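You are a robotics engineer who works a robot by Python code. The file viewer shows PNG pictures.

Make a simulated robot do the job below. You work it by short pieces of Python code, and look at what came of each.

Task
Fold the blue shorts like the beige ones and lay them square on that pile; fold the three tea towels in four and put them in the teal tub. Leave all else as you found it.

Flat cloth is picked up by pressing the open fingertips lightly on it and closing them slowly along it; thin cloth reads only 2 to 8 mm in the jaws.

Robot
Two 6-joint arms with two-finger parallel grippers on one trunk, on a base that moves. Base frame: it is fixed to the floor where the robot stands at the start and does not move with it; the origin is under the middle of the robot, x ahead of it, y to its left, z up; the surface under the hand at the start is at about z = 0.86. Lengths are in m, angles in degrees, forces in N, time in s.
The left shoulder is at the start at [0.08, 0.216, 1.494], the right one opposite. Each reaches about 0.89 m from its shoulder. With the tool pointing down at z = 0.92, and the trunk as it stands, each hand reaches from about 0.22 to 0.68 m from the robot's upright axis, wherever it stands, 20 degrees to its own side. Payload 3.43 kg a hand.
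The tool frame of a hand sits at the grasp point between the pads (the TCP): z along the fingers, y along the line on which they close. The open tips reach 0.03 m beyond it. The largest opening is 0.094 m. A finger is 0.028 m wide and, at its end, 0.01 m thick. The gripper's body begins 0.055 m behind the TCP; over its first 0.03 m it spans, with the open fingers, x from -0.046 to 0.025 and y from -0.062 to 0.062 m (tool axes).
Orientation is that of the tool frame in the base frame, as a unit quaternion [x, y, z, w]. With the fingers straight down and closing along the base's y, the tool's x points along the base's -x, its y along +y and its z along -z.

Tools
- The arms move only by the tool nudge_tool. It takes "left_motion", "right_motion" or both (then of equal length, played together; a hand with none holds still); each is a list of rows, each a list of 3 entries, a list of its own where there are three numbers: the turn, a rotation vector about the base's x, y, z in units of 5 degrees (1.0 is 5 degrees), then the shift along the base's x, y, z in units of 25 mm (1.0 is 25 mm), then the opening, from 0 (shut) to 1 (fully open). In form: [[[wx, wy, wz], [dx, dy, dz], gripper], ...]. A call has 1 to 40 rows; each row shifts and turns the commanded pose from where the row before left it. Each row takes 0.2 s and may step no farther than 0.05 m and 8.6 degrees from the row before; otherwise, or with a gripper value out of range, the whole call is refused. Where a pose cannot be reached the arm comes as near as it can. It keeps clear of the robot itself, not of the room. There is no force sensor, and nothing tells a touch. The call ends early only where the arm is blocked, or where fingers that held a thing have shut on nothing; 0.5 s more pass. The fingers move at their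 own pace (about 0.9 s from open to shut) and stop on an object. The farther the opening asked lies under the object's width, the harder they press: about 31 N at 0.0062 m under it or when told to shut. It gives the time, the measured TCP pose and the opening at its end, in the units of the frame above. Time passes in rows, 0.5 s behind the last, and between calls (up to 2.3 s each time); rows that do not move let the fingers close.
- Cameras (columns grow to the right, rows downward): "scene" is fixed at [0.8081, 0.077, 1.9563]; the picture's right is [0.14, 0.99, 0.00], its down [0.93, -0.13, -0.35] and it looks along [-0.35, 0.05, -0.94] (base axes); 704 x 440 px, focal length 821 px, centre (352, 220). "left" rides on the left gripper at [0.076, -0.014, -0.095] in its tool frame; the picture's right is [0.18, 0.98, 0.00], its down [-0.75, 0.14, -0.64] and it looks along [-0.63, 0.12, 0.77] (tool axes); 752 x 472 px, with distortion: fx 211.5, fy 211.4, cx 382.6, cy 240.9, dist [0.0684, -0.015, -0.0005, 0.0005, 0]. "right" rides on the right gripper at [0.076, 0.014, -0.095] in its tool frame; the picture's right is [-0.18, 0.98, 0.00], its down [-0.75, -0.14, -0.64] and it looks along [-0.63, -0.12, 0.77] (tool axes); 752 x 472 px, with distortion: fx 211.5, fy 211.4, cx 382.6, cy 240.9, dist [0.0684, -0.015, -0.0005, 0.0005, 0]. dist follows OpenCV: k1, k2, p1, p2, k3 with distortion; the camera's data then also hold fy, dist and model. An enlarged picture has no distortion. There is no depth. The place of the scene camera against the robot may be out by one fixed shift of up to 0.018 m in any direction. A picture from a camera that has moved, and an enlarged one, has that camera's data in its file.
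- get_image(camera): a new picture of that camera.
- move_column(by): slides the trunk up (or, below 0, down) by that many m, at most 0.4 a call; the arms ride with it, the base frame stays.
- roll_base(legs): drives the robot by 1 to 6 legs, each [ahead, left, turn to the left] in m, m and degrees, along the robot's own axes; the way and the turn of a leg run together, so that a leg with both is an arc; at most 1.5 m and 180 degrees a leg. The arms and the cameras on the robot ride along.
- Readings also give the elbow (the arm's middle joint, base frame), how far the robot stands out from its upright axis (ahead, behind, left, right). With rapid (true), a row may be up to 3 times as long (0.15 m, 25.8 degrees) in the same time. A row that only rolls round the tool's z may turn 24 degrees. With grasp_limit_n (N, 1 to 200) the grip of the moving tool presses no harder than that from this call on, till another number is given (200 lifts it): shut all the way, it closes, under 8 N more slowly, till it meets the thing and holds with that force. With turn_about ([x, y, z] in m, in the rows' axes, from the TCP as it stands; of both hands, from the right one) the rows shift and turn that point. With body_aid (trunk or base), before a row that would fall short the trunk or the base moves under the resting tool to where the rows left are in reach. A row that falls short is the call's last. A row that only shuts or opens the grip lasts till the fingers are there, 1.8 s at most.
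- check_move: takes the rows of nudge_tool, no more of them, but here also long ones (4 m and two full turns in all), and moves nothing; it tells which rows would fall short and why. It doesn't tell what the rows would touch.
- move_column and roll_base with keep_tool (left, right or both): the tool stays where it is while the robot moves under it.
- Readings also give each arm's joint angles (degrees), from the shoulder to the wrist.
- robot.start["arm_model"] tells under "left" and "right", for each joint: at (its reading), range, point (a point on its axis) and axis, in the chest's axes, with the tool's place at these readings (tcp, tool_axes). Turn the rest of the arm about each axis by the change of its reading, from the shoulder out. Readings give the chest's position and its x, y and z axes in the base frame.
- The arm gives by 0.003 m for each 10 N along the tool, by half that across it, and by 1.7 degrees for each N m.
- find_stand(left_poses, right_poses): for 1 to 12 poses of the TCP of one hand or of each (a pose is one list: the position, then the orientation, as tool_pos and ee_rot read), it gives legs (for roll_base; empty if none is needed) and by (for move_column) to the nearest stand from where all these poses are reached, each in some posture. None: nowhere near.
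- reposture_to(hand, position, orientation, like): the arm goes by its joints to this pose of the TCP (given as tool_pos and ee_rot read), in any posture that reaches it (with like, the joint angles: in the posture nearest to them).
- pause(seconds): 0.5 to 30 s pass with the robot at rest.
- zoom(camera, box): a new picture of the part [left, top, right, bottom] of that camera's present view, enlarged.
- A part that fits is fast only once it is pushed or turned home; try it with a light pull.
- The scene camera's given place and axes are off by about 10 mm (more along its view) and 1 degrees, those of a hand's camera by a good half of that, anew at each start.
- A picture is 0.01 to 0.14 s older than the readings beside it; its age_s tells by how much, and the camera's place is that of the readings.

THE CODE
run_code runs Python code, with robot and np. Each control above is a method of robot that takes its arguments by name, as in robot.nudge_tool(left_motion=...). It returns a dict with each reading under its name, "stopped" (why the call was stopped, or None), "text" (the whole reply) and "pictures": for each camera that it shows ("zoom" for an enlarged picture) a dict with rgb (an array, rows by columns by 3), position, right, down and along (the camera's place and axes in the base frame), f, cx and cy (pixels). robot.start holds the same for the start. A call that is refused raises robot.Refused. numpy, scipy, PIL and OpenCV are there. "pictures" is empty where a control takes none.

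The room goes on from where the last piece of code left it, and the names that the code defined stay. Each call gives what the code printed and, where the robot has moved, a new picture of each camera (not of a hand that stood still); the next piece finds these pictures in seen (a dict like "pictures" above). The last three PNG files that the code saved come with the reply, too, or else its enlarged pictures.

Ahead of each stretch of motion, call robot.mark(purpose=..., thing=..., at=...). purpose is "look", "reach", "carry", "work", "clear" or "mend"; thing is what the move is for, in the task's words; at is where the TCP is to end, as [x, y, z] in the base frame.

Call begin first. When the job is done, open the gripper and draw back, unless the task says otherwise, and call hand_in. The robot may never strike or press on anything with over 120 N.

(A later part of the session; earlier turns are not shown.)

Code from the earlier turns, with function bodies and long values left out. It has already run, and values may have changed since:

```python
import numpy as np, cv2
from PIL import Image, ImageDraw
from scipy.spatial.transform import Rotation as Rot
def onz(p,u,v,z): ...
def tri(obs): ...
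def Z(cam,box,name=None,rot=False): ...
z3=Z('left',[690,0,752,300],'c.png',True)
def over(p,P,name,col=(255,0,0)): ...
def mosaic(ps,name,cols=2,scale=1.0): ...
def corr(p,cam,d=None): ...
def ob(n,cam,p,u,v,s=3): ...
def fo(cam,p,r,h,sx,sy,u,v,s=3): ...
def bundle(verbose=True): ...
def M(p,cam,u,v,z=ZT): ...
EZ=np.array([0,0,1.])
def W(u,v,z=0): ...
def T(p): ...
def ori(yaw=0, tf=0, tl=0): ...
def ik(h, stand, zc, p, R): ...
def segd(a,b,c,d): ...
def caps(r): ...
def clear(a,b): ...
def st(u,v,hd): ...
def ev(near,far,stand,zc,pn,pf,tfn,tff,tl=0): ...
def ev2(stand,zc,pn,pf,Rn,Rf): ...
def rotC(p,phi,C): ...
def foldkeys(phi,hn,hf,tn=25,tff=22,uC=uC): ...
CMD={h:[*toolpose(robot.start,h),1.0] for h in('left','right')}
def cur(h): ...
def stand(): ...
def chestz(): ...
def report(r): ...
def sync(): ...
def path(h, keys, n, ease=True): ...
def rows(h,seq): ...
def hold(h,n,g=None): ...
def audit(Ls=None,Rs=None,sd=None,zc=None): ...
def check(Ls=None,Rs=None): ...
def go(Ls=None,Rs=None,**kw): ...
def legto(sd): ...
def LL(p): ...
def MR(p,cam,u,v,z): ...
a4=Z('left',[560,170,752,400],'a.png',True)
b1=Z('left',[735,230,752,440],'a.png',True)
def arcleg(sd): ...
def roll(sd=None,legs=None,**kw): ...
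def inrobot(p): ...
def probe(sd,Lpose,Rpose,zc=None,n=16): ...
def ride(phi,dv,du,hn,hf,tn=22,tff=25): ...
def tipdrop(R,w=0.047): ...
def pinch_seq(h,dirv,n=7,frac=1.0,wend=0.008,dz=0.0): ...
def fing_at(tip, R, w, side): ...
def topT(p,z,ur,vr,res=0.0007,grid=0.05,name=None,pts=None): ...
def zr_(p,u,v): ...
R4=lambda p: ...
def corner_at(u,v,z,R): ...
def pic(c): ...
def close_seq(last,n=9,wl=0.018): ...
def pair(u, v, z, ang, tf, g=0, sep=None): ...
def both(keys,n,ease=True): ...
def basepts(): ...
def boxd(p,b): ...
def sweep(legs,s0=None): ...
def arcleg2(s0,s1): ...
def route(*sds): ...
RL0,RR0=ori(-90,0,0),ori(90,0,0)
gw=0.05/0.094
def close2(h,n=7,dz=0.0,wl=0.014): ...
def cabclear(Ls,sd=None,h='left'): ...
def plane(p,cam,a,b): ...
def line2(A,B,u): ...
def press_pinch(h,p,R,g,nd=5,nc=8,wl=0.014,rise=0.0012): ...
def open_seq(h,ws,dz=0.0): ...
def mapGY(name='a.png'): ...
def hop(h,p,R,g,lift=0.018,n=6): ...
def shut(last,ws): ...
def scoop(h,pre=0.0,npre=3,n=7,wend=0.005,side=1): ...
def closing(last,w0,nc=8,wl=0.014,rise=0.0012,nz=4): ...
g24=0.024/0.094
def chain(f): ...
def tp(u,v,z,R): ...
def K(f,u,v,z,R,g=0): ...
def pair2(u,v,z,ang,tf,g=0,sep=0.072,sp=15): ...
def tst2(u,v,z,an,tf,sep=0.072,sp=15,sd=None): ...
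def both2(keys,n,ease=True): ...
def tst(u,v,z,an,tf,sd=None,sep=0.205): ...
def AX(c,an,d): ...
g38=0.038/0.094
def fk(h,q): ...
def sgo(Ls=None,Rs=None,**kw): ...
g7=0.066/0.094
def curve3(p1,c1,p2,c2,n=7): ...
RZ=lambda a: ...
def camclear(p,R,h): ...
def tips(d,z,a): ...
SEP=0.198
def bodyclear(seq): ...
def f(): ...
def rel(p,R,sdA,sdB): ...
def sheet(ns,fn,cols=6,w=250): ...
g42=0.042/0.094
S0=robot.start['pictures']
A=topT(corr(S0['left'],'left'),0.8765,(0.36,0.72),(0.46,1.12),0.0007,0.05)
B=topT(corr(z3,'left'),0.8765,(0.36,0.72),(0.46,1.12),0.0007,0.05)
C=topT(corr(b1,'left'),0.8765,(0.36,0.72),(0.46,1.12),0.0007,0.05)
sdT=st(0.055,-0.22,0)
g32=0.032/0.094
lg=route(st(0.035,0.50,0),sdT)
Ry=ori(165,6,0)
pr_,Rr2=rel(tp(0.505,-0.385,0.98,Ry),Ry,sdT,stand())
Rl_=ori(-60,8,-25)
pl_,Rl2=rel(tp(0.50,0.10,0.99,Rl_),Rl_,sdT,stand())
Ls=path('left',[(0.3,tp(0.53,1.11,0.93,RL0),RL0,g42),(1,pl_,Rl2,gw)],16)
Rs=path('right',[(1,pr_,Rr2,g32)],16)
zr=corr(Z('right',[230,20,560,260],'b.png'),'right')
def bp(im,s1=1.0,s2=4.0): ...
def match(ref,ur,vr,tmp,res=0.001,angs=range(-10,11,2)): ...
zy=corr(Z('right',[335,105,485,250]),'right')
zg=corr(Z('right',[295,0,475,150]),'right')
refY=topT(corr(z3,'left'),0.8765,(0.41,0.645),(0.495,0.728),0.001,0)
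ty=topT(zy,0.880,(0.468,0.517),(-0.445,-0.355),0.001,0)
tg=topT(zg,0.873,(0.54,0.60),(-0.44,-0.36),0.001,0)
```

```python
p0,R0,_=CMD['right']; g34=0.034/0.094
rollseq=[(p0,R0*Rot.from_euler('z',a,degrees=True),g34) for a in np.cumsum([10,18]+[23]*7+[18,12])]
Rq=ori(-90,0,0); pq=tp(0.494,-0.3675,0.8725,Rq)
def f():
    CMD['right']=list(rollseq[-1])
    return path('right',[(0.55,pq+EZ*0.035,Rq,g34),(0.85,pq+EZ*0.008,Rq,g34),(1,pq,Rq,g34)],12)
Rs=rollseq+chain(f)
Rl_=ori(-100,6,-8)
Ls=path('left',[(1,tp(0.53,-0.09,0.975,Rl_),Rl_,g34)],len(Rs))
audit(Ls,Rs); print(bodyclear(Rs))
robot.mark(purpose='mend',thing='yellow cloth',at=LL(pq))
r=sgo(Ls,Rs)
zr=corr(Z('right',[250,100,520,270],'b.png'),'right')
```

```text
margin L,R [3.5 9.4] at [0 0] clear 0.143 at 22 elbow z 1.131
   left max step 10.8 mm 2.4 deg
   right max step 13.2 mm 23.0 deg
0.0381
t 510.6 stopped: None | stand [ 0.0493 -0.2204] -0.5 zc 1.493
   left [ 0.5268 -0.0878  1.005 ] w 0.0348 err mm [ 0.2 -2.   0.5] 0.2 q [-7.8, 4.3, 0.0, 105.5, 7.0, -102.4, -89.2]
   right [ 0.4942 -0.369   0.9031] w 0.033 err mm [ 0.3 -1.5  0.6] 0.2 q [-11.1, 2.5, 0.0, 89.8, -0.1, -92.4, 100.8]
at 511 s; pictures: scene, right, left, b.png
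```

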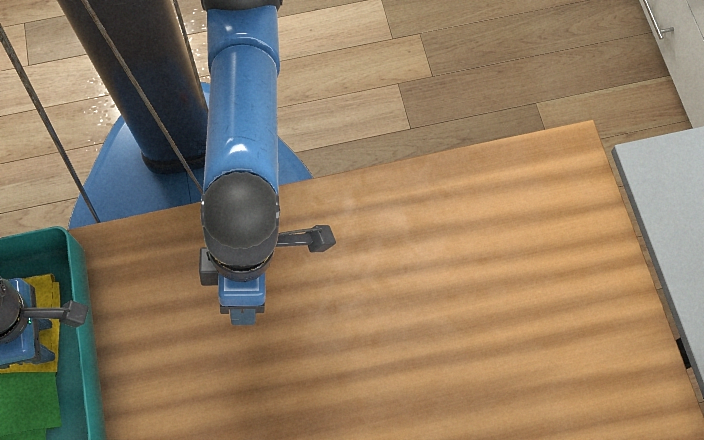

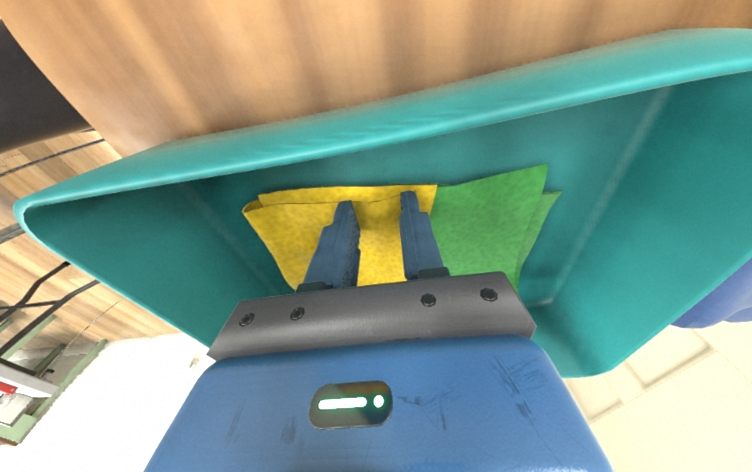

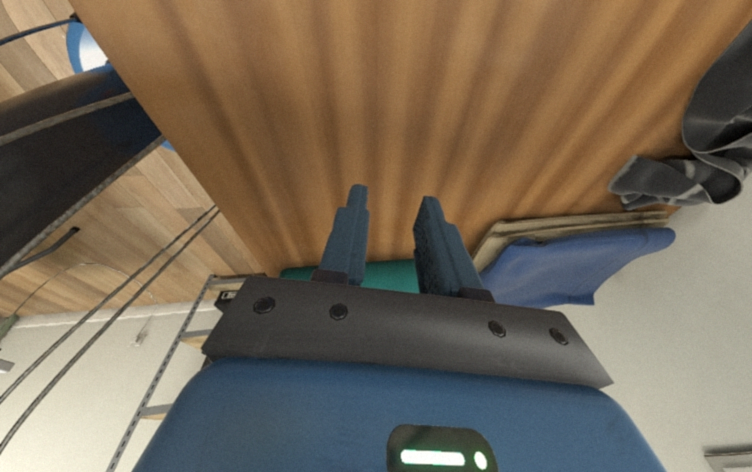

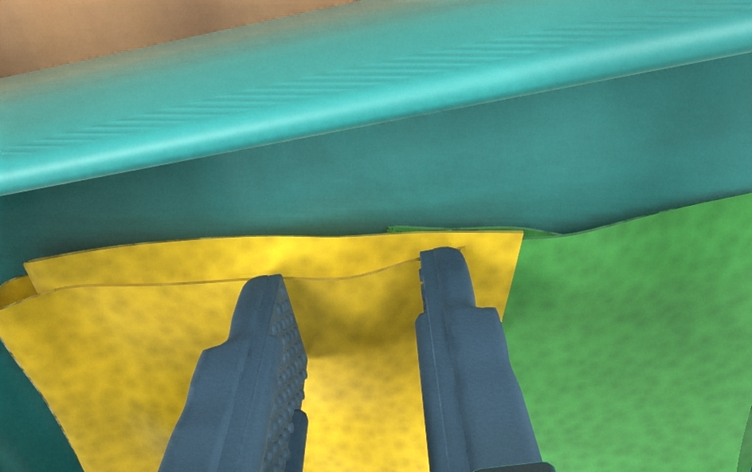

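```python
import inspect
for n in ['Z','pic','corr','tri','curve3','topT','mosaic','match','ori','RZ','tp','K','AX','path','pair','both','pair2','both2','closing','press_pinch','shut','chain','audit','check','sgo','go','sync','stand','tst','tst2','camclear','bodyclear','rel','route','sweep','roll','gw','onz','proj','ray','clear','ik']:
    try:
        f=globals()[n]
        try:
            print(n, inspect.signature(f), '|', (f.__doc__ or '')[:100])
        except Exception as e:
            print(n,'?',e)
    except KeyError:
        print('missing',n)
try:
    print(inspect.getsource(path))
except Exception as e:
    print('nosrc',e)
print(CMD)
for c in ['scene','right','left']:
    p=robot.get_image(camera=c)['pictures'][c]
    from PIL import Image
    Image.fromarray(p['rgb']).save(f'now_{c}.png')
```

```text
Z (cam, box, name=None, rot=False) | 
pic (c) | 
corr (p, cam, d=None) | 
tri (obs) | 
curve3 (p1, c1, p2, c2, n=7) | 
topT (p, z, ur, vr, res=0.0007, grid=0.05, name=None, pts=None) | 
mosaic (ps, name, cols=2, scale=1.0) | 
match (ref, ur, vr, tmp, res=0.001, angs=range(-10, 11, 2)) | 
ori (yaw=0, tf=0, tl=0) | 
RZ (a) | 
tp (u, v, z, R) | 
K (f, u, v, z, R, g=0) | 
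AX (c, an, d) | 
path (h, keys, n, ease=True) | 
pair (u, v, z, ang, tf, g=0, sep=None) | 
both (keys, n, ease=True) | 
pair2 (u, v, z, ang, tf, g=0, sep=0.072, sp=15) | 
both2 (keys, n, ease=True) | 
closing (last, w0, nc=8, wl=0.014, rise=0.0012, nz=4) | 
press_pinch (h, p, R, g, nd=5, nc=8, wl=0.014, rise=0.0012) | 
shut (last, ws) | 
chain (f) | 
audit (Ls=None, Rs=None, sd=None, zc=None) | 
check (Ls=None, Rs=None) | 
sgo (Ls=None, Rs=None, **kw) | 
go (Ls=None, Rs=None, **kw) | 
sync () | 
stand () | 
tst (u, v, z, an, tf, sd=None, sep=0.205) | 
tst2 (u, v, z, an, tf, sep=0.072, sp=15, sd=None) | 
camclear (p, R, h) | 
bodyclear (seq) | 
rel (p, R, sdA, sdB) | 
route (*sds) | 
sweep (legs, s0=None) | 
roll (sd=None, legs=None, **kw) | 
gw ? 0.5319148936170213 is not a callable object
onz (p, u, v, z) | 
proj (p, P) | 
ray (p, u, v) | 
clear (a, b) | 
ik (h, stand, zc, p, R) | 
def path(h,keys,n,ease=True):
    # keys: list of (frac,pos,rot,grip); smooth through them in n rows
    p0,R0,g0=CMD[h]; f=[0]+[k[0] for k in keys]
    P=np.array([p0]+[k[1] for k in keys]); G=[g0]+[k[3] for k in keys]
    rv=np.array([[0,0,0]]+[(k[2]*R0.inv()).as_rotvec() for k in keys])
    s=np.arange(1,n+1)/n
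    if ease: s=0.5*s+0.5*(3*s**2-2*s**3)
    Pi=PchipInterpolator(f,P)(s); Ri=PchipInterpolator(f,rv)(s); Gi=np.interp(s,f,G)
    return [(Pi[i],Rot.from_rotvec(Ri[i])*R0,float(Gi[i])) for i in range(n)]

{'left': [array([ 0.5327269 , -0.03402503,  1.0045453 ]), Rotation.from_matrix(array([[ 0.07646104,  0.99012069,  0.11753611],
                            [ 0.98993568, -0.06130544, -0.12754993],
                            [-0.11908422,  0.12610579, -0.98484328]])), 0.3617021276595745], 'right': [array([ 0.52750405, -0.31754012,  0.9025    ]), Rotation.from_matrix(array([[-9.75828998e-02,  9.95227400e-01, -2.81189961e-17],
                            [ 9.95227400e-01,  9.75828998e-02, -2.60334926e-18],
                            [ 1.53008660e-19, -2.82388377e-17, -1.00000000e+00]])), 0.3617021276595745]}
at 511 s; pictures: now_scene.png, now_right.png, now_left.png
```

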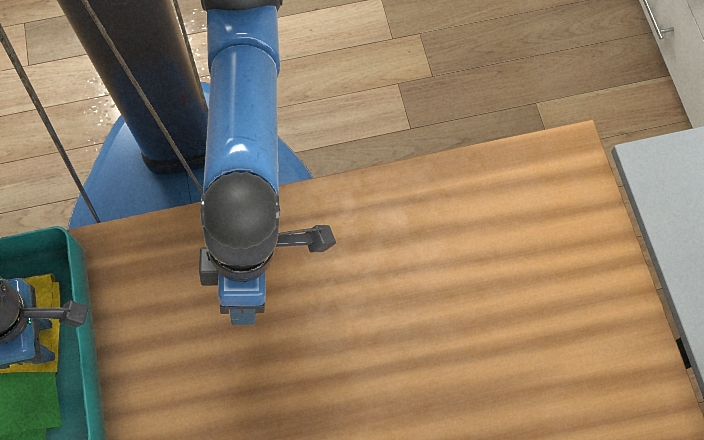

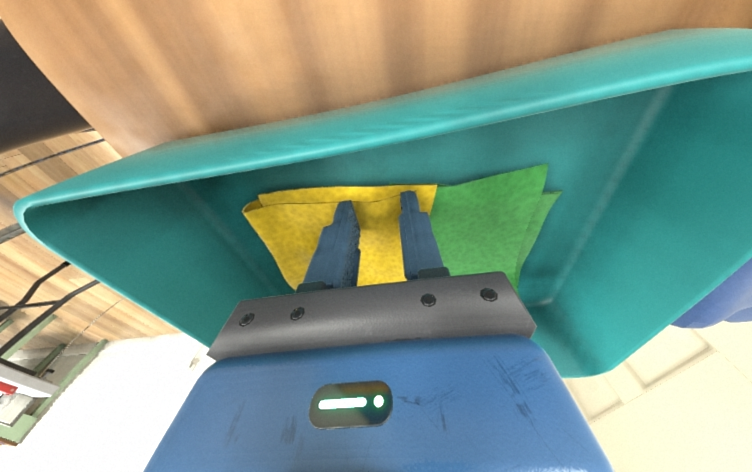

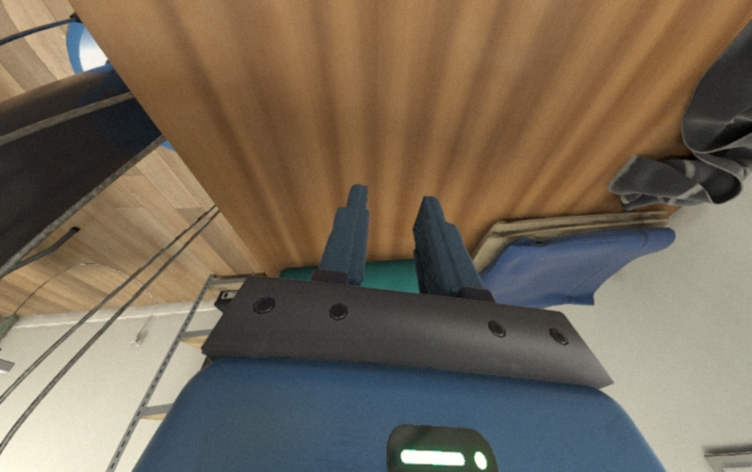

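```python
print(SEP, RL0.as_rotvec(), RR0.as_rotvec(), gw,g24,g34,g38,g7)
```

```text
0.198 [2.11027247 2.32730628 0.        ] [ 2.32730628 -2.11027247 -0.        ] 0.5319148936170213 0.2553191489361702 0.3617021276595745 0.40425531914893614 0.7021276595744681
at 511 s; pictures: none, as the robot has not moved
```

```python
Z('right',[230,140,470,290],'z1.png')
Z('scene',[0,240,120,400],'z2.png')
print(T(CMD['right'][0]+CMD['right'][1].apply([0,0,0.03])))
```

```text
[ 0.494  -0.3675  0.8725]
at 511 s; pictures: z1.png, z2.png
```

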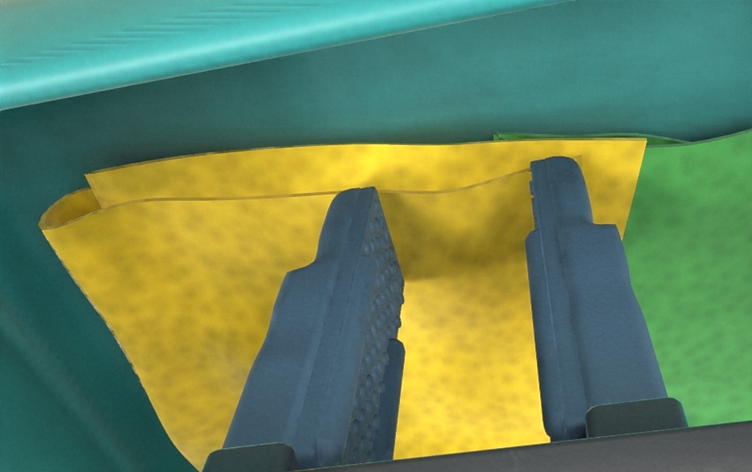

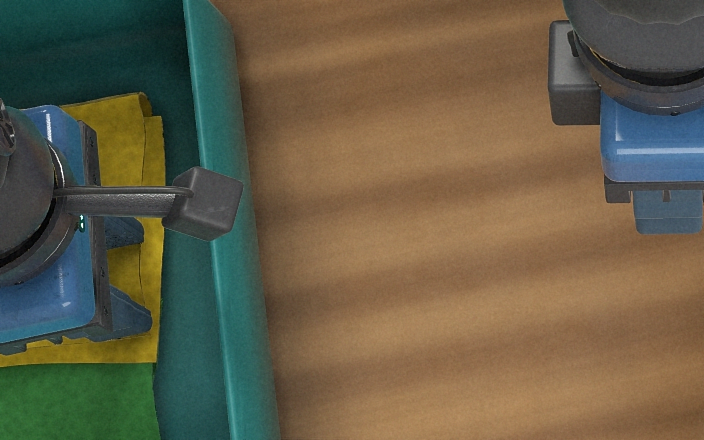

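```python
p,R,g=CMD['right']
p2=p-EZ*0.0022
robot.mark(purpose='mend',thing='yellow cloth (not a tea towel; goes back on the counter)',at=LL(p2))
Rs=[(p-EZ*0.0012,R,g),(p2,R,g)]+closing((p2,R,g),0.034,nc=6)[1:]
r=sgo(None,Rs)
Z('right',[230,140,470,290],'z1.png')
```

```text
t 515.0 stopped: None | stand [ 0.0493 -0.2204] -0.5 zc 1.493
   left [ 0.5266 -0.0875  1.0051] w 0.0348 err mm [-0.1 -1.7  0.6] 0.3 q [-7.7, 4.3, 0.0, 105.5, 7.0, -102.4, -89.2]
   right [ 0.4942 -0.369   0.902 ] w 0.0023 err mm [ 0.3 -1.5  0.5] 0.2 q [-11.0, 2.5, 0.0, 89.6, 0.1, -92.1, 100.7]
at 515 s; pictures: scene, right, z1.png
```

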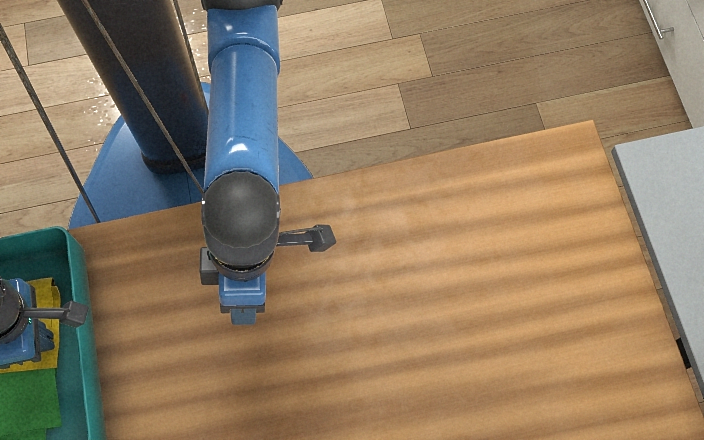

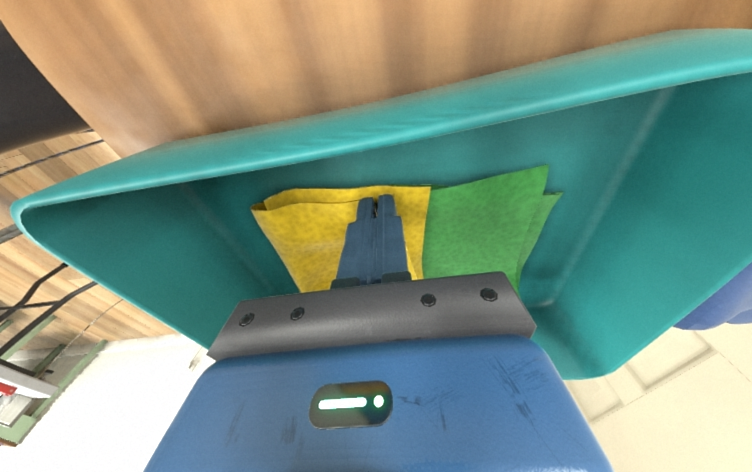

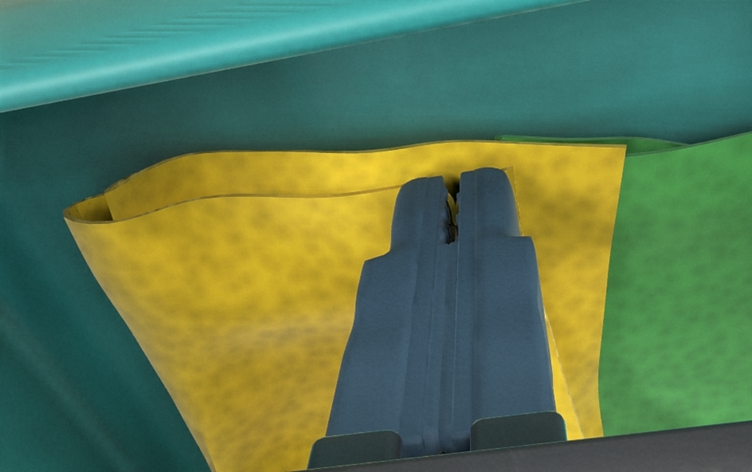

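```python
Rs=path('right',[K(0.25,0.488,-0.373,0.895,ori(-80)),K(0.6,0.46,-0.405,0.925,ori(0)),K(1,0.435,-0.44,0.93,ori(80))],24)
# rotation passes 160 deg: check
audit(None,Rs); print(bodyclear(Rs),min(camclear(p,R,'right') for p,R,g in Rs))
```

```text
margin L,R [12.7 11.9] at [ 0 22] clear 0.143 at 0 elbow z 1.129
   right max step 8.9 mm 14.7 deg
0.0388 0.045
at 515 s; pictures: none, as the robot has not moved
```

```python
Rs=path('right',[K(0.2,0.488,-0.373,0.895,ori(-66)),K(0.6,0.46,-0.405,0.922,ori(8)),K(1,0.435,-0.44,0.925,ori(70))],24,ease=False)
audit(None,Rs); print(bodyclear(Rs),min(camclear(p,R,'right') for p,R,g in Rs))
robot.mark(purpose='mend',thing='yellow cloth: peel its top corner back',at=LL(Rs[-1][0]))
r=sgo(None,Rs)
Z('scene',[0,220,140,440],'z2.png')
```

```text
margin L,R [12.7 12.8] at [ 0 22] clear 0.146 at 0 elbow z 1.129
   right max step 5.9 mm 8.4 deg
0.0379 0.049
t 520.3 stopped: None | stand [ 0.0493 -0.2204] -0.5 zc 1.493
   left [ 0.5268 -0.0877  1.005 ] w 0.0348 err mm [ 0.1 -1.9  0.5] 0.3 q [-7.7, 4.3, 0.0, 105.5, 7.0, -102.4, -89.2]
   right [ 0.4354 -0.4416  0.9548] w 0.0023 err mm [ 0.5 -1.5 -0.2] 0.4 q [0.1, -7.7, 0.0, 109.9, -0.3, -102.3, -70.6]
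at 520 s; pictures: scene, right, z2.png
```

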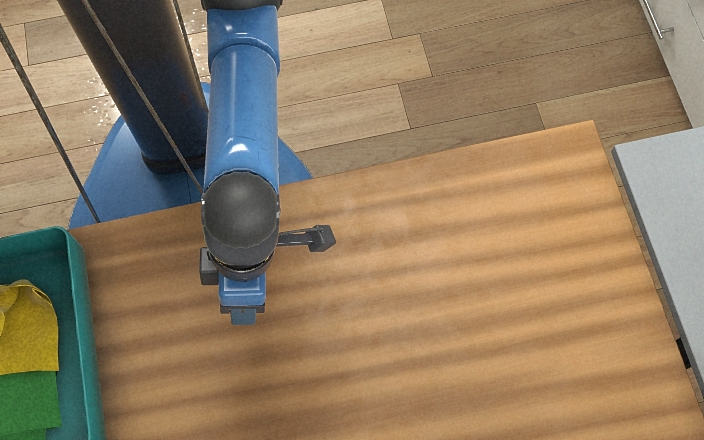

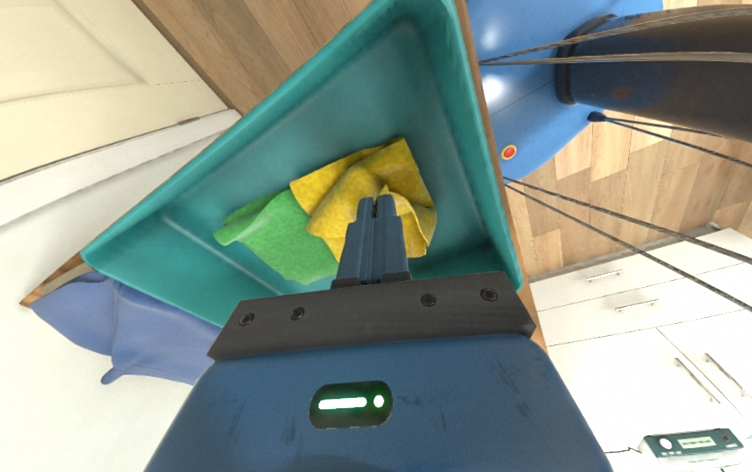

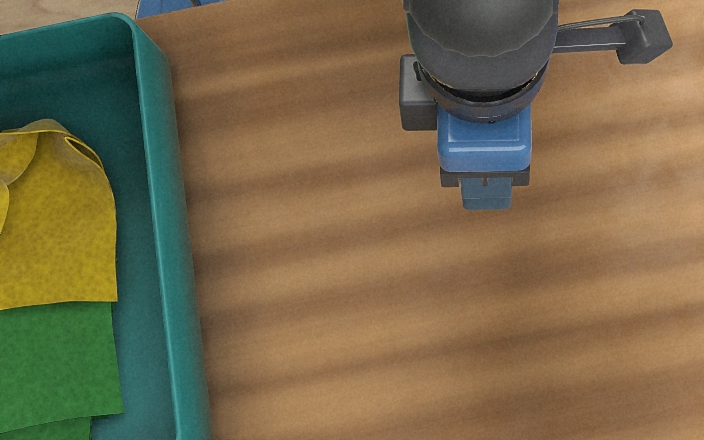

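```python
ps=corr(Z('scene',[0,270,100,400],'z2.png'),'scene')
topT(corr(pic('scene'),'scene'),0.873,(0.36,0.66),(-0.52,-0.28),0.0005,0.02,'t1.png')
sd=stand(); zc=chestz()
for rp in [(0.435,-0.44,0.925,70,0),(0.45,-0.49,0.95,90,0),(0.45,-0.48,0.95,90,15),(0.44,-0.47,0.94,90,20),(0.46,-0.50,0.96,90,10)]:
    R=ori(rp[3],0,rp[4]); b=ik('right',sd,zc,tp(*rp[:3],R),R)
    for tl in(0,-10):
        Rl=ori(-90,0,tl); a=ik('left',sd,zc,tp(0.512,-0.37,0.872,Rl),Rl)
        print(rp,tl,round(a['m'],1),round(b['m'],1),round(clear(a,b),3),a['q'].round(0))
```

```text
(0.435, -0.44, 0.925, 70, 0) 0 21.8 12.8 0.003 [-43.  32.   0.  47.   0. -79. -46.]
(0.435, -0.44, 0.925, 70, 0) -10 31.7 12.8 0.026 [-40.  26.   0.  57.   8. -76. -51.]
(0.45, -0.49, 0.95, 90, 0) 0 21.8 8.3 0.032 [-43.  32.   0.  47.   0. -79. -46.]
(0.45, -0.49, 0.95, 90, 0) -10 31.7 8.3 0.063 [-40.  26.   0.  57.   8. -76. -51.]
(0.45, -0.48, 0.95, 90, 15) 0 21.8 5.8 0.048 [-43.  32.   0.  47.   0. -79. -46.]
(0.45, -0.48, 0.95, 90, 15) -10 31.7 5.8 0.067 [-40.  26.   0.  57.   8. -76. -51.]
(0.44, -0.47, 0.94, 90, 20) 0 21.8 6.7 0.044 [-43.  32.   0.  47.   0. -79. -46.]
(0.44, -0.47, 0.94, 90, 20) -10 31.7 6.7 0.062 [-40.  26.   0.  57.   8. -76. -51.]
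(0.46, -0.5, 0.96, 90, 10) 0 21.8 4.7 0.06 [-43.  32.   0.  47.   0. -79. -46.]
(0.46, -0.5, 0.96, 90, 10) -10 31.7 4.7 0.083 [-40.  26.   0.  57.   8. -76. -51.]
at 520 s; pictures: z2.png, t1.png
```

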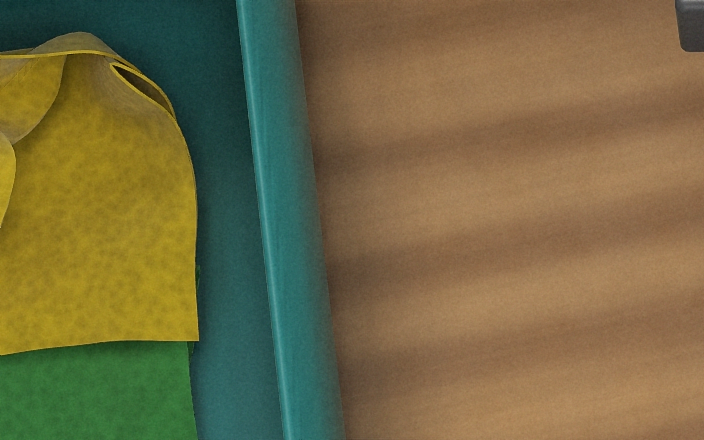

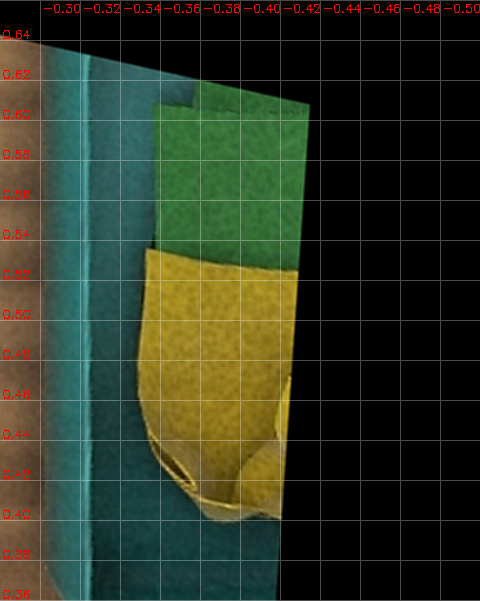

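```python
Rl=ori(-90,0,-4)
Rr=ori(90,15,8)
Ls=path('left',[K(0.62,0.51,-0.345,0.965,Rl,g34),K(0.8,0.504,-0.371,0.925,Rl,g34),K(1,0.503,-0.372,0.880,Rl,g34)],16)
Rs=path('right',[K(0.6,0.462,-0.485,0.945,Rr),K(1,0.462,-0.485,0.945,Rr)],16)
audit(Ls,Rs); print(bodyclear(Ls),min(camclear(p,R,'left') for p,R,g in Ls),bodyclear(Rs))
robot.mark(purpose='mend',thing='yellow cloth: second corner',at=LL(Ls[-1][0]))
r=sgo(Ls,Rs)
Z('left',[230,140,500,290],'z1.png')
```

```text
margin L,R [12.1 14.1] at [3 0] clear 0.053 at 11 elbow z 1.129
   left max step 32.3 mm 1.8 deg
   right max step 8.2 mm 3.7 deg
0.0404 0.047 0.0709
t 523.9 stopped: None | stand [ 0.0493 -0.2204] -0.5 zc 1.493
   left [ 0.5031 -0.372   0.9103] w 0.0348 err mm [ 0.3 -2.   0.4] 0.2 q [-43.1, 27.4, 0.0, 56.0, 2.8, -80.8, -46.9]
   right [ 0.4547 -0.4912  0.973 ] w 0.0023 err mm [ 0.7 -2.1 -0.7] 0.2 q [16.2, -11.1, 0.0, 114.7, 11.7, -91.3, -103.8]
at 524 s; pictures: scene, right, left, z1.png
```

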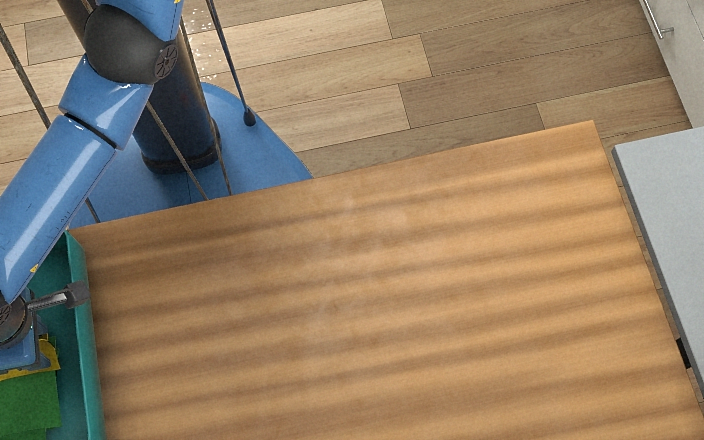

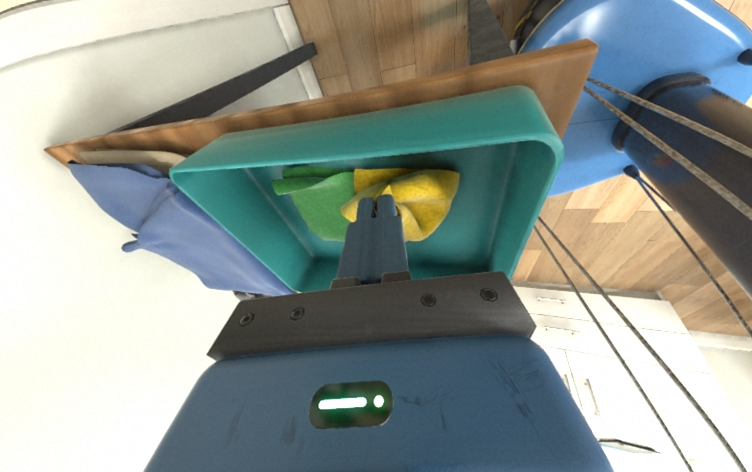

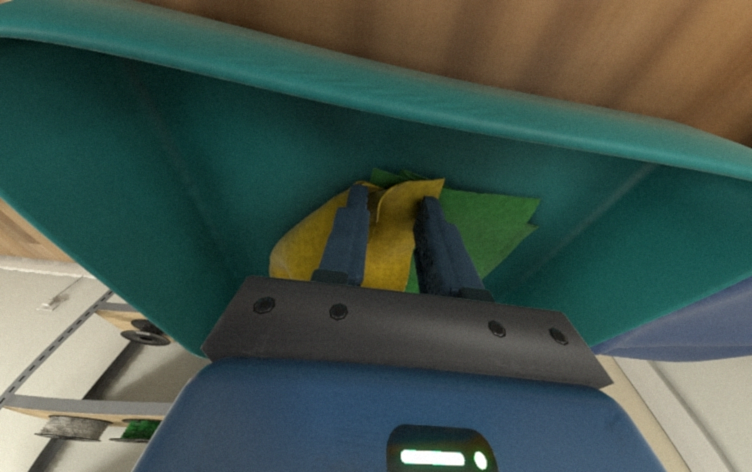

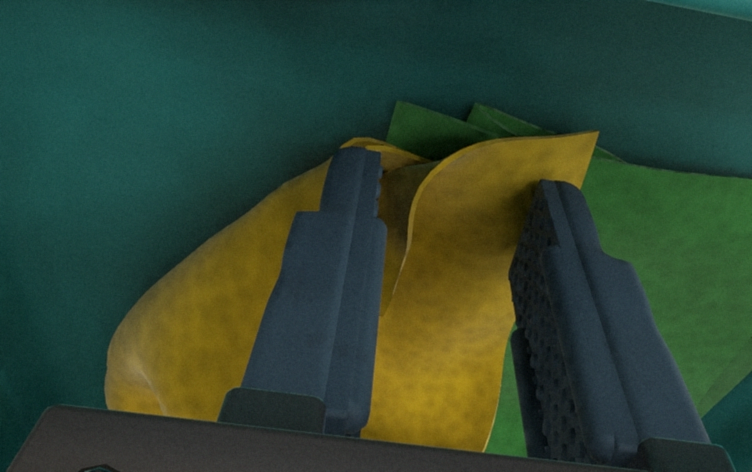

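```python
Z('scene',[0,310,100,400],'z2.png')
Z('left',[320,160,470,260],'z1.png')
Z('right',[300,140,480,260],'z3.png')
```

```text
at 524 s; pictures: z2.png, z1.png, z3.png
```

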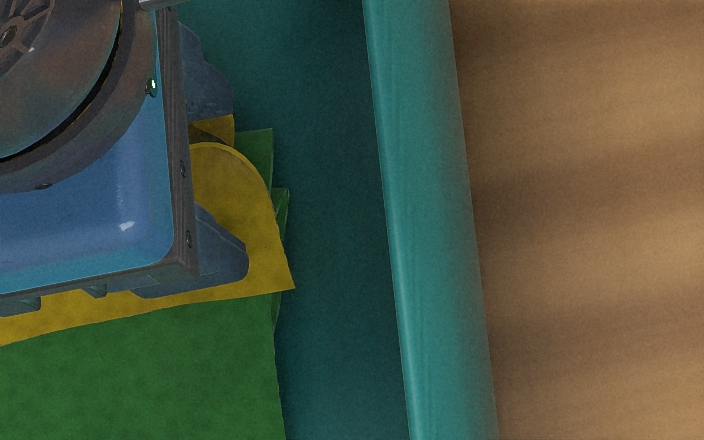

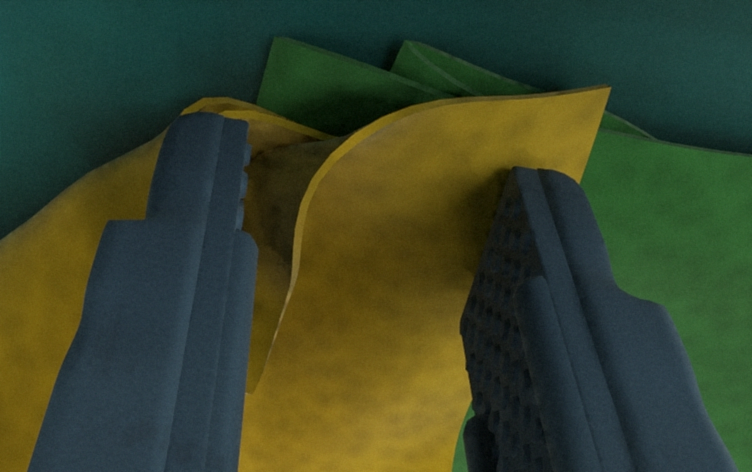

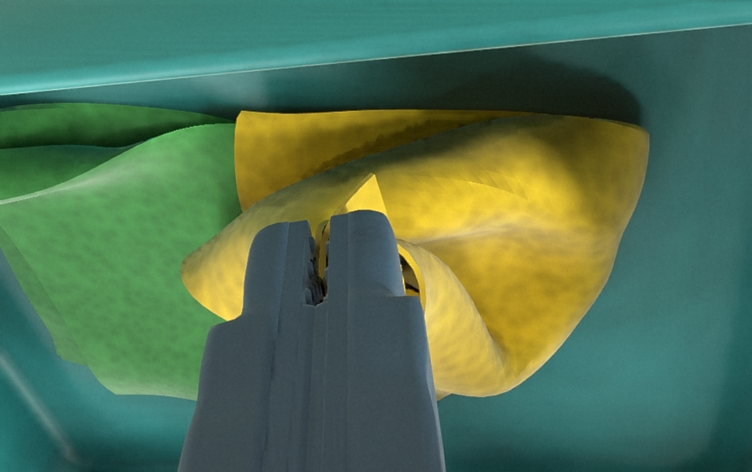

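```python
ps=corr(Z('scene',[0,310,100,400]),'scene'); pl=corr(Z('left',[320,160,470,260]),'left')
print(ps['rgb'].shape,pl['rgb'].shape)
for x in curve3(ps,[(296,288),(280,230),(268,190),(250,160),(215,143),(192,143)],pl,[(610,87),(520,95),(440,100),(350,135),(305,190),(292,270),(262,370)],6): print(x)
X,e=tri([(ps,296,288),(pl,610,87)]); print(T(X),e)
X,e=tri([(ps,234,117),(pl,205,98)]); print(T(X),e)
X,e=tri([(ps,273,129),(pl,277,38)]); print('green',T(X),e)
Z('scene',[10,322,55,362],'z2.png'); Z('left',[345,170,420,235],'z1.png')
```

```text
(440, 704, 3) (472, 752, 3)
(array([ 0.5335, -0.3516,  0.8687]), 0.0002)
(array([ 0.5188, -0.3519,  0.876 ]), 0.0)
(array([ 0.508 , -0.353 ,  0.8792]), 0.0)
(array([ 0.5002, -0.3554,  0.8839]), 0.0001)
(array([ 0.4937, -0.3639,  0.8854]), 0.0001)
(array([ 0.4931, -0.3692,  0.8872]), 0.0)
[ 0.5335 -0.3516  0.8687] [0.00022160329520627795, 0.0002216032952061418]
[ 0.4786 -0.3679  0.8588] [0.0013901639400411595, 0.0013901639400411216]
green [ 0.4871 -0.3549  0.8646] [0.00017409183306182788, 0.00017409183306160039]
at 524 s; pictures: z2.png, z1.png
```

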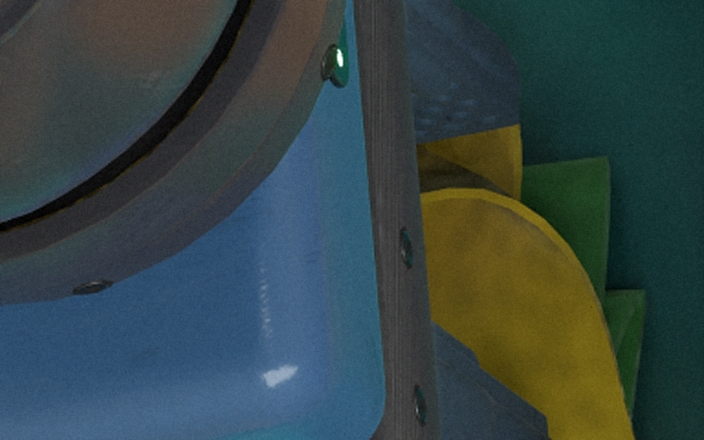

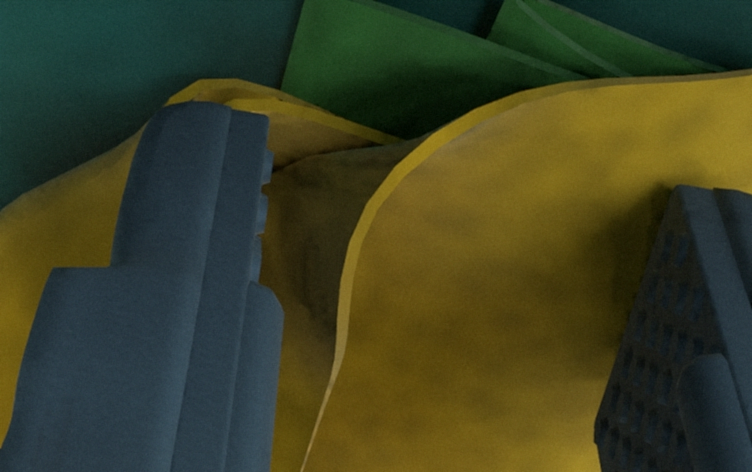

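```python
g28=0.028/0.094
Ls=path('left',[K(0.35,0.505,-0.364,0.896,Rl,g28),K(0.6,0.512,-0.359,0.893,Rl,g28),K(1,0.512,-0.359,0.8705,Rl,g28)],8)
audit(Ls,None); print(bodyclear(Ls))
robot.mark(purpose='mend',thing='yellow cloth: second corner',at=LL(Ls[-1][0]))
r=sgo(Ls,None)
Z('left',[320,160,470,260],'z1.png'); Z('scene',[0,310,100,400],'z2.png')
```

```text
margin L,R [28.9 23.7] at [7 0] clear 0.056 at 0 elbow z 1.13
   left max step 8.0 mm 0.0 deg
0.0245
t 525.9 stopped: None | stand [ 0.0493 -0.2204] -0.5 zc 1.493
   left [ 0.5123 -0.3587  0.9018] w 0.0278 err mm [ 0.5 -1.8  1.4] 0.1 q [-41.3, 27.3, 0.0, 54.5, 3.0, -79.3, -48.8]
   right [ 0.4546 -0.4912  0.973 ] w 0.0023 err mm [ 0.6 -2.1 -0.7] 0.2 q [16.2, -11.1, 0.0, 114.7, 11.7, -91.2, -103.8]
at 526 s; pictures: scene, left, z1.png, z2.png
```

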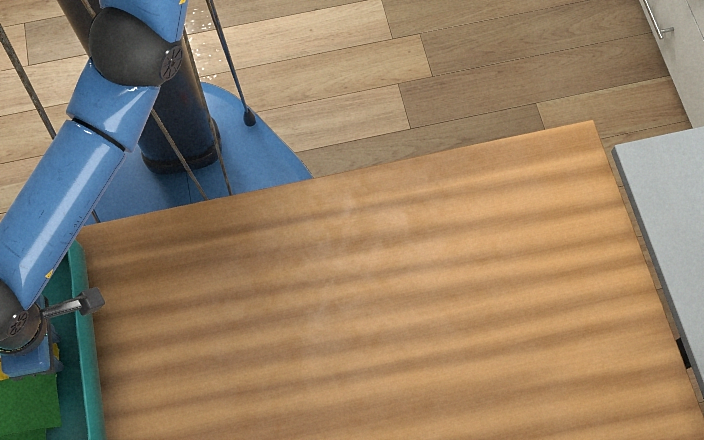

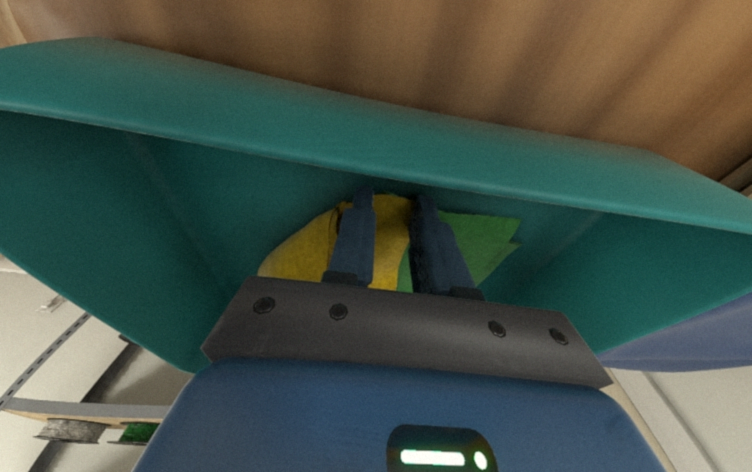

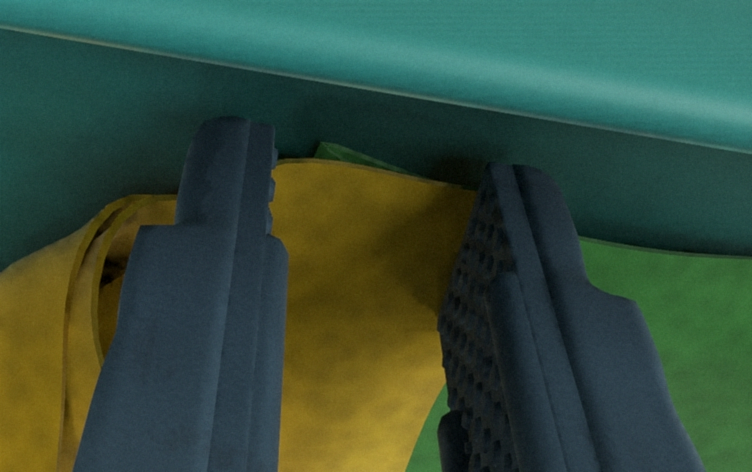

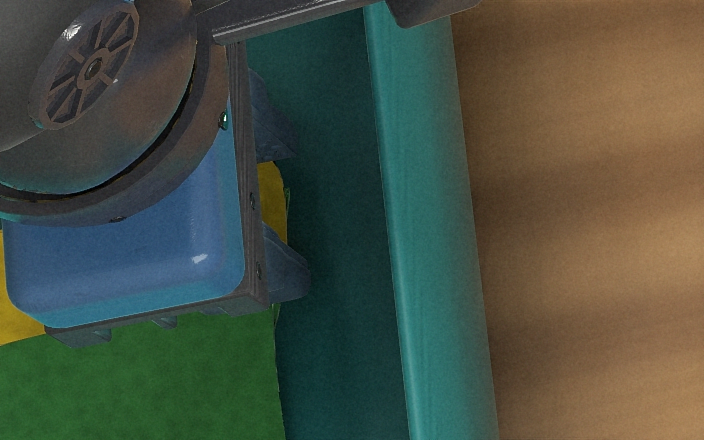

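```python
Ls=closing(CMD['left'],0.028,nc=5)[1:]
def f():
    CMD['left']=list(Ls[-1])
    return path('left',[K(1,0.510,-0.364,0.905,Rl,0)],4)
Ls=Ls+chain(f)
robot.mark(purpose='mend',thing='yellow cloth: pinch second corner',at=LL(Ls[-1][0]))
r=sgo(Ls,None)
Z('left',[290,150,490,280],'z1.png'); Z('scene',[0,260,120,440],'z2.png')
```

```text
t 529.6 stopped: None | stand [ 0.0493 -0.2204] -0.5 zc 1.493
   left [ 0.5101 -0.3639  0.9356] w 0.0 err mm [ 0.3 -2.   0.7] 0.3 q [-41.9, 26.3, 0.0, 62.5, 3.0, -86.1, -47.9]
   right [ 0.4547 -0.4912  0.973 ] w 0.0023 err mm [ 0.7 -2.1 -0.7] 0.2 q [16.2, -11.1, 0.0, 114.7, 11.7, -91.3, -103.8]
at 530 s; pictures: scene, left, z1.png, z2.png
```

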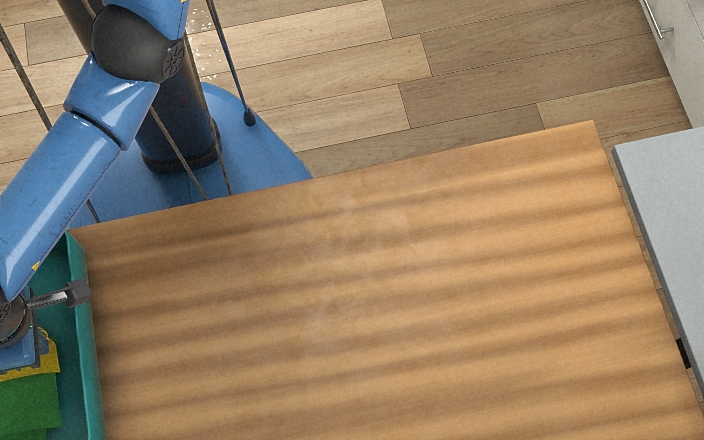

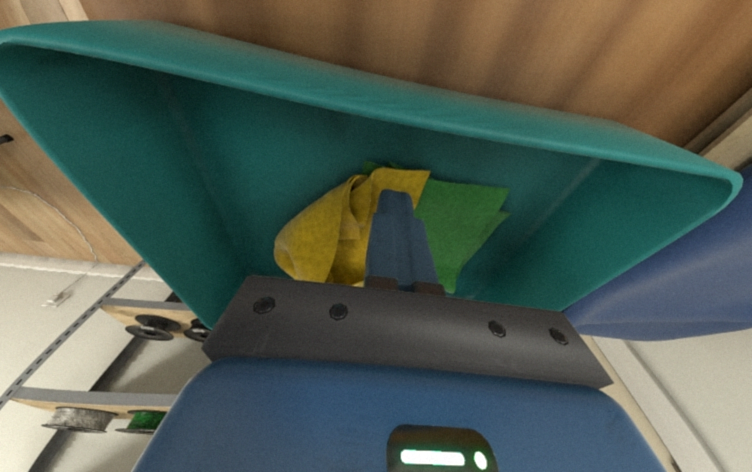

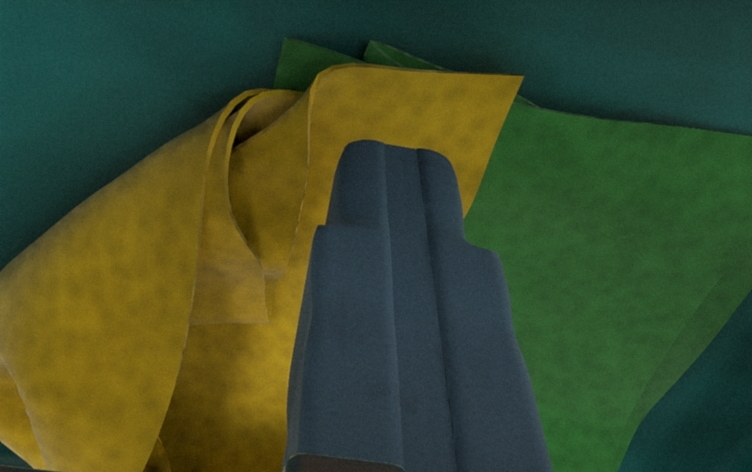

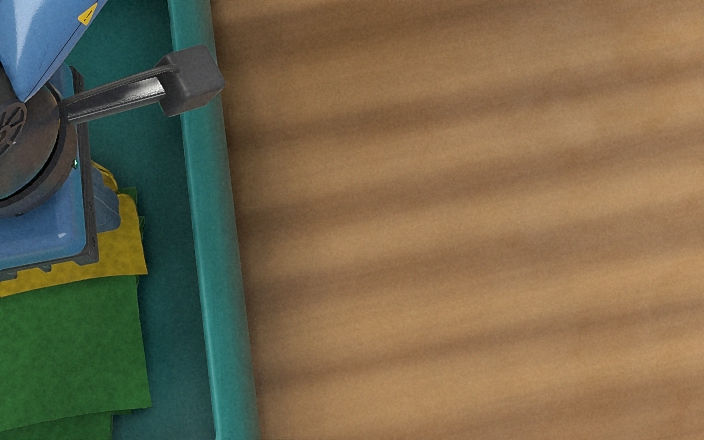

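```python
ps=corr(Z('scene',[5,315,75,385],'z2.png'),'scene'); pl=corr(Z('left',[330,155,450,260],'z1.png'),'left')
```

```text
at 530 s; pictures: z2.png, z1.png
```

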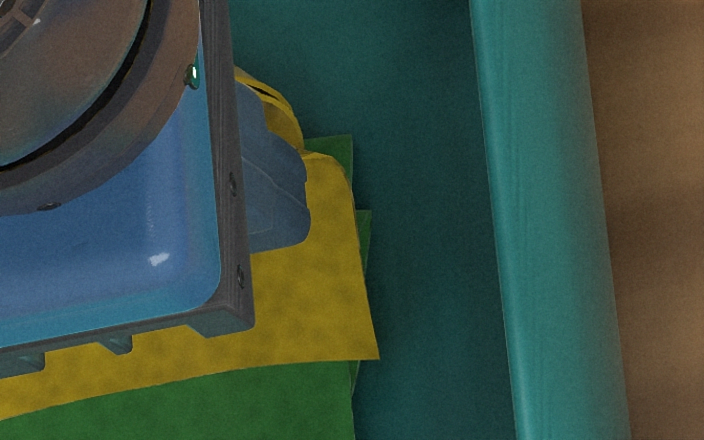

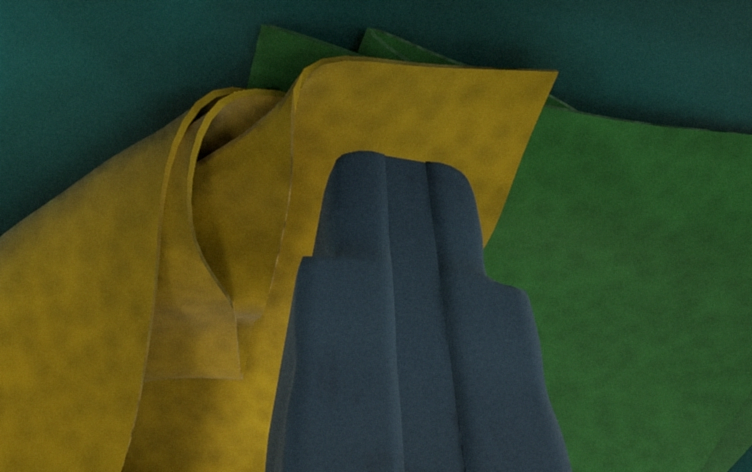

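```python
X,e=tri([(ps,379,359),(pl,557,71)]); print(T(X),e)
for x in curve3(ps,[(362,260),(350,195),(338,163),(305,152)],pl,[(460,68),(370,60),(320,65),(296,95),(293,150),(285,230),(268,310)],5): print(x)
for x in curve3(ps,[(300,140),(285,100),(260,80),(237,68)],pl,[(280,93),(230,90),(195,115),(168,170),(160,260),(148,380)],5): print('low',x)
for px in[(293,150),(285,230),(268,310),(195,170),(195,250),(235,310),(240,378)]:
    print(px,[T(onz(pl,*px,z))[:2].tolist() for z in(0.87,0.88,0.89,0.90)])
```

```text
[ 0.5375 -0.3523  0.868 ] [3.609172394428757e-05, 3.6091723944491665e-05]
(array([ 0.5176, -0.3518,  0.8747]), 0.0)
(array([ 0.5073, -0.352 ,  0.8764]), 0.0001)
(array([ 0.5003, -0.353 ,  0.8774]), 0.0)
(array([ 0.496 , -0.3551,  0.879 ]), 0.0)
(array([ 0.4941, -0.359 ,  0.8823]), 0.0)
low (array([ 0.4883, -0.363 ,  0.8721]), 0.0)
low (array([ 0.4817, -0.3643,  0.8736]), 0.0)
low (array([ 0.4781, -0.3657,  0.8788]), 0.0001)
low (array([ 0.4769, -0.3666,  0.8865]), 0.0001)
low (array([ 0.4758, -0.3684,  0.8914]), 0.0001)
(293, 150) [[0.4952, -0.3743], [0.4949, -0.3684], [0.4946, -0.3624], [0.4943, -0.3565]]
(285, 230) [[0.496, -0.3918], [0.4957, -0.3847], [0.4953, -0.3777], [0.495, -0.3706]]
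(268, 310) [[0.4952, -0.4122], [0.4949, -0.4038], [0.4946, -0.3955], [0.4943, -0.3871]]
(195, 170) [[0.4781, -0.3816], [0.4789, -0.3752], [0.4797, -0.3688], [0.4805, -0.3624]]
(195, 250) [[0.4793, -0.3997], [0.48, -0.3921], [0.4807, -0.3845], [0.4815, -0.377]]
(235, 310) [[0.4884, -0.4135], [0.4886, -0.405], [0.4887, -0.3965], [0.4889, -0.3881]]
(240, 378) [[0.4914, -0.4328], [0.4913, -0.4231], [0.4913, -0.4133], [0.4912, -0.4036]]
at 530 s; pictures: none, as the robot has not moved
```

```python
Ls=path('left',[K(0.3,0.509,-0.363,0.904,Rl,g34),K(0.5,0.509,-0.363,0.900,Rl,g34),K(1,0.509,-0.363,0.8685,Rl,g34)],8)
audit(Ls,None); print(bodyclear(Ls))
robot.mark(purpose='mend',thing='yellow cloth: second corner',at=LL(Ls[-1][0]))
r=sgo(Ls,None)
Z('left',[320,160,470,260],'z1.png'); Z('scene',[0,310,100,400],'z2.png')
```

```text
margin L,R [28.1 23.7] at [7 0] clear 0.063 at 0 elbow z 1.13
   left max step 9.2 mm 0.0 deg
0.0262
t 532.3 stopped: None | stand [ 0.0492 -0.2204] -0.5 zc 1.4931
   left [ 0.5096 -0.3633  0.9007] w 0.0341 err mm [ 0.8 -2.3  2.3] 0.3 q [-41.8, 27.8, 0.0, 53.5, 3.0, -78.7, -48.4]
   right [ 0.4542 -0.4909  0.9733] w 0.0023 err mm [ 0.1 -1.8 -0.4] 0.2 q [16.2, -11.1, 0.0, 114.7, 11.7, -91.2, -103.8]
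at 532 s; pictures: scene, left, z1.png, z2.png
```

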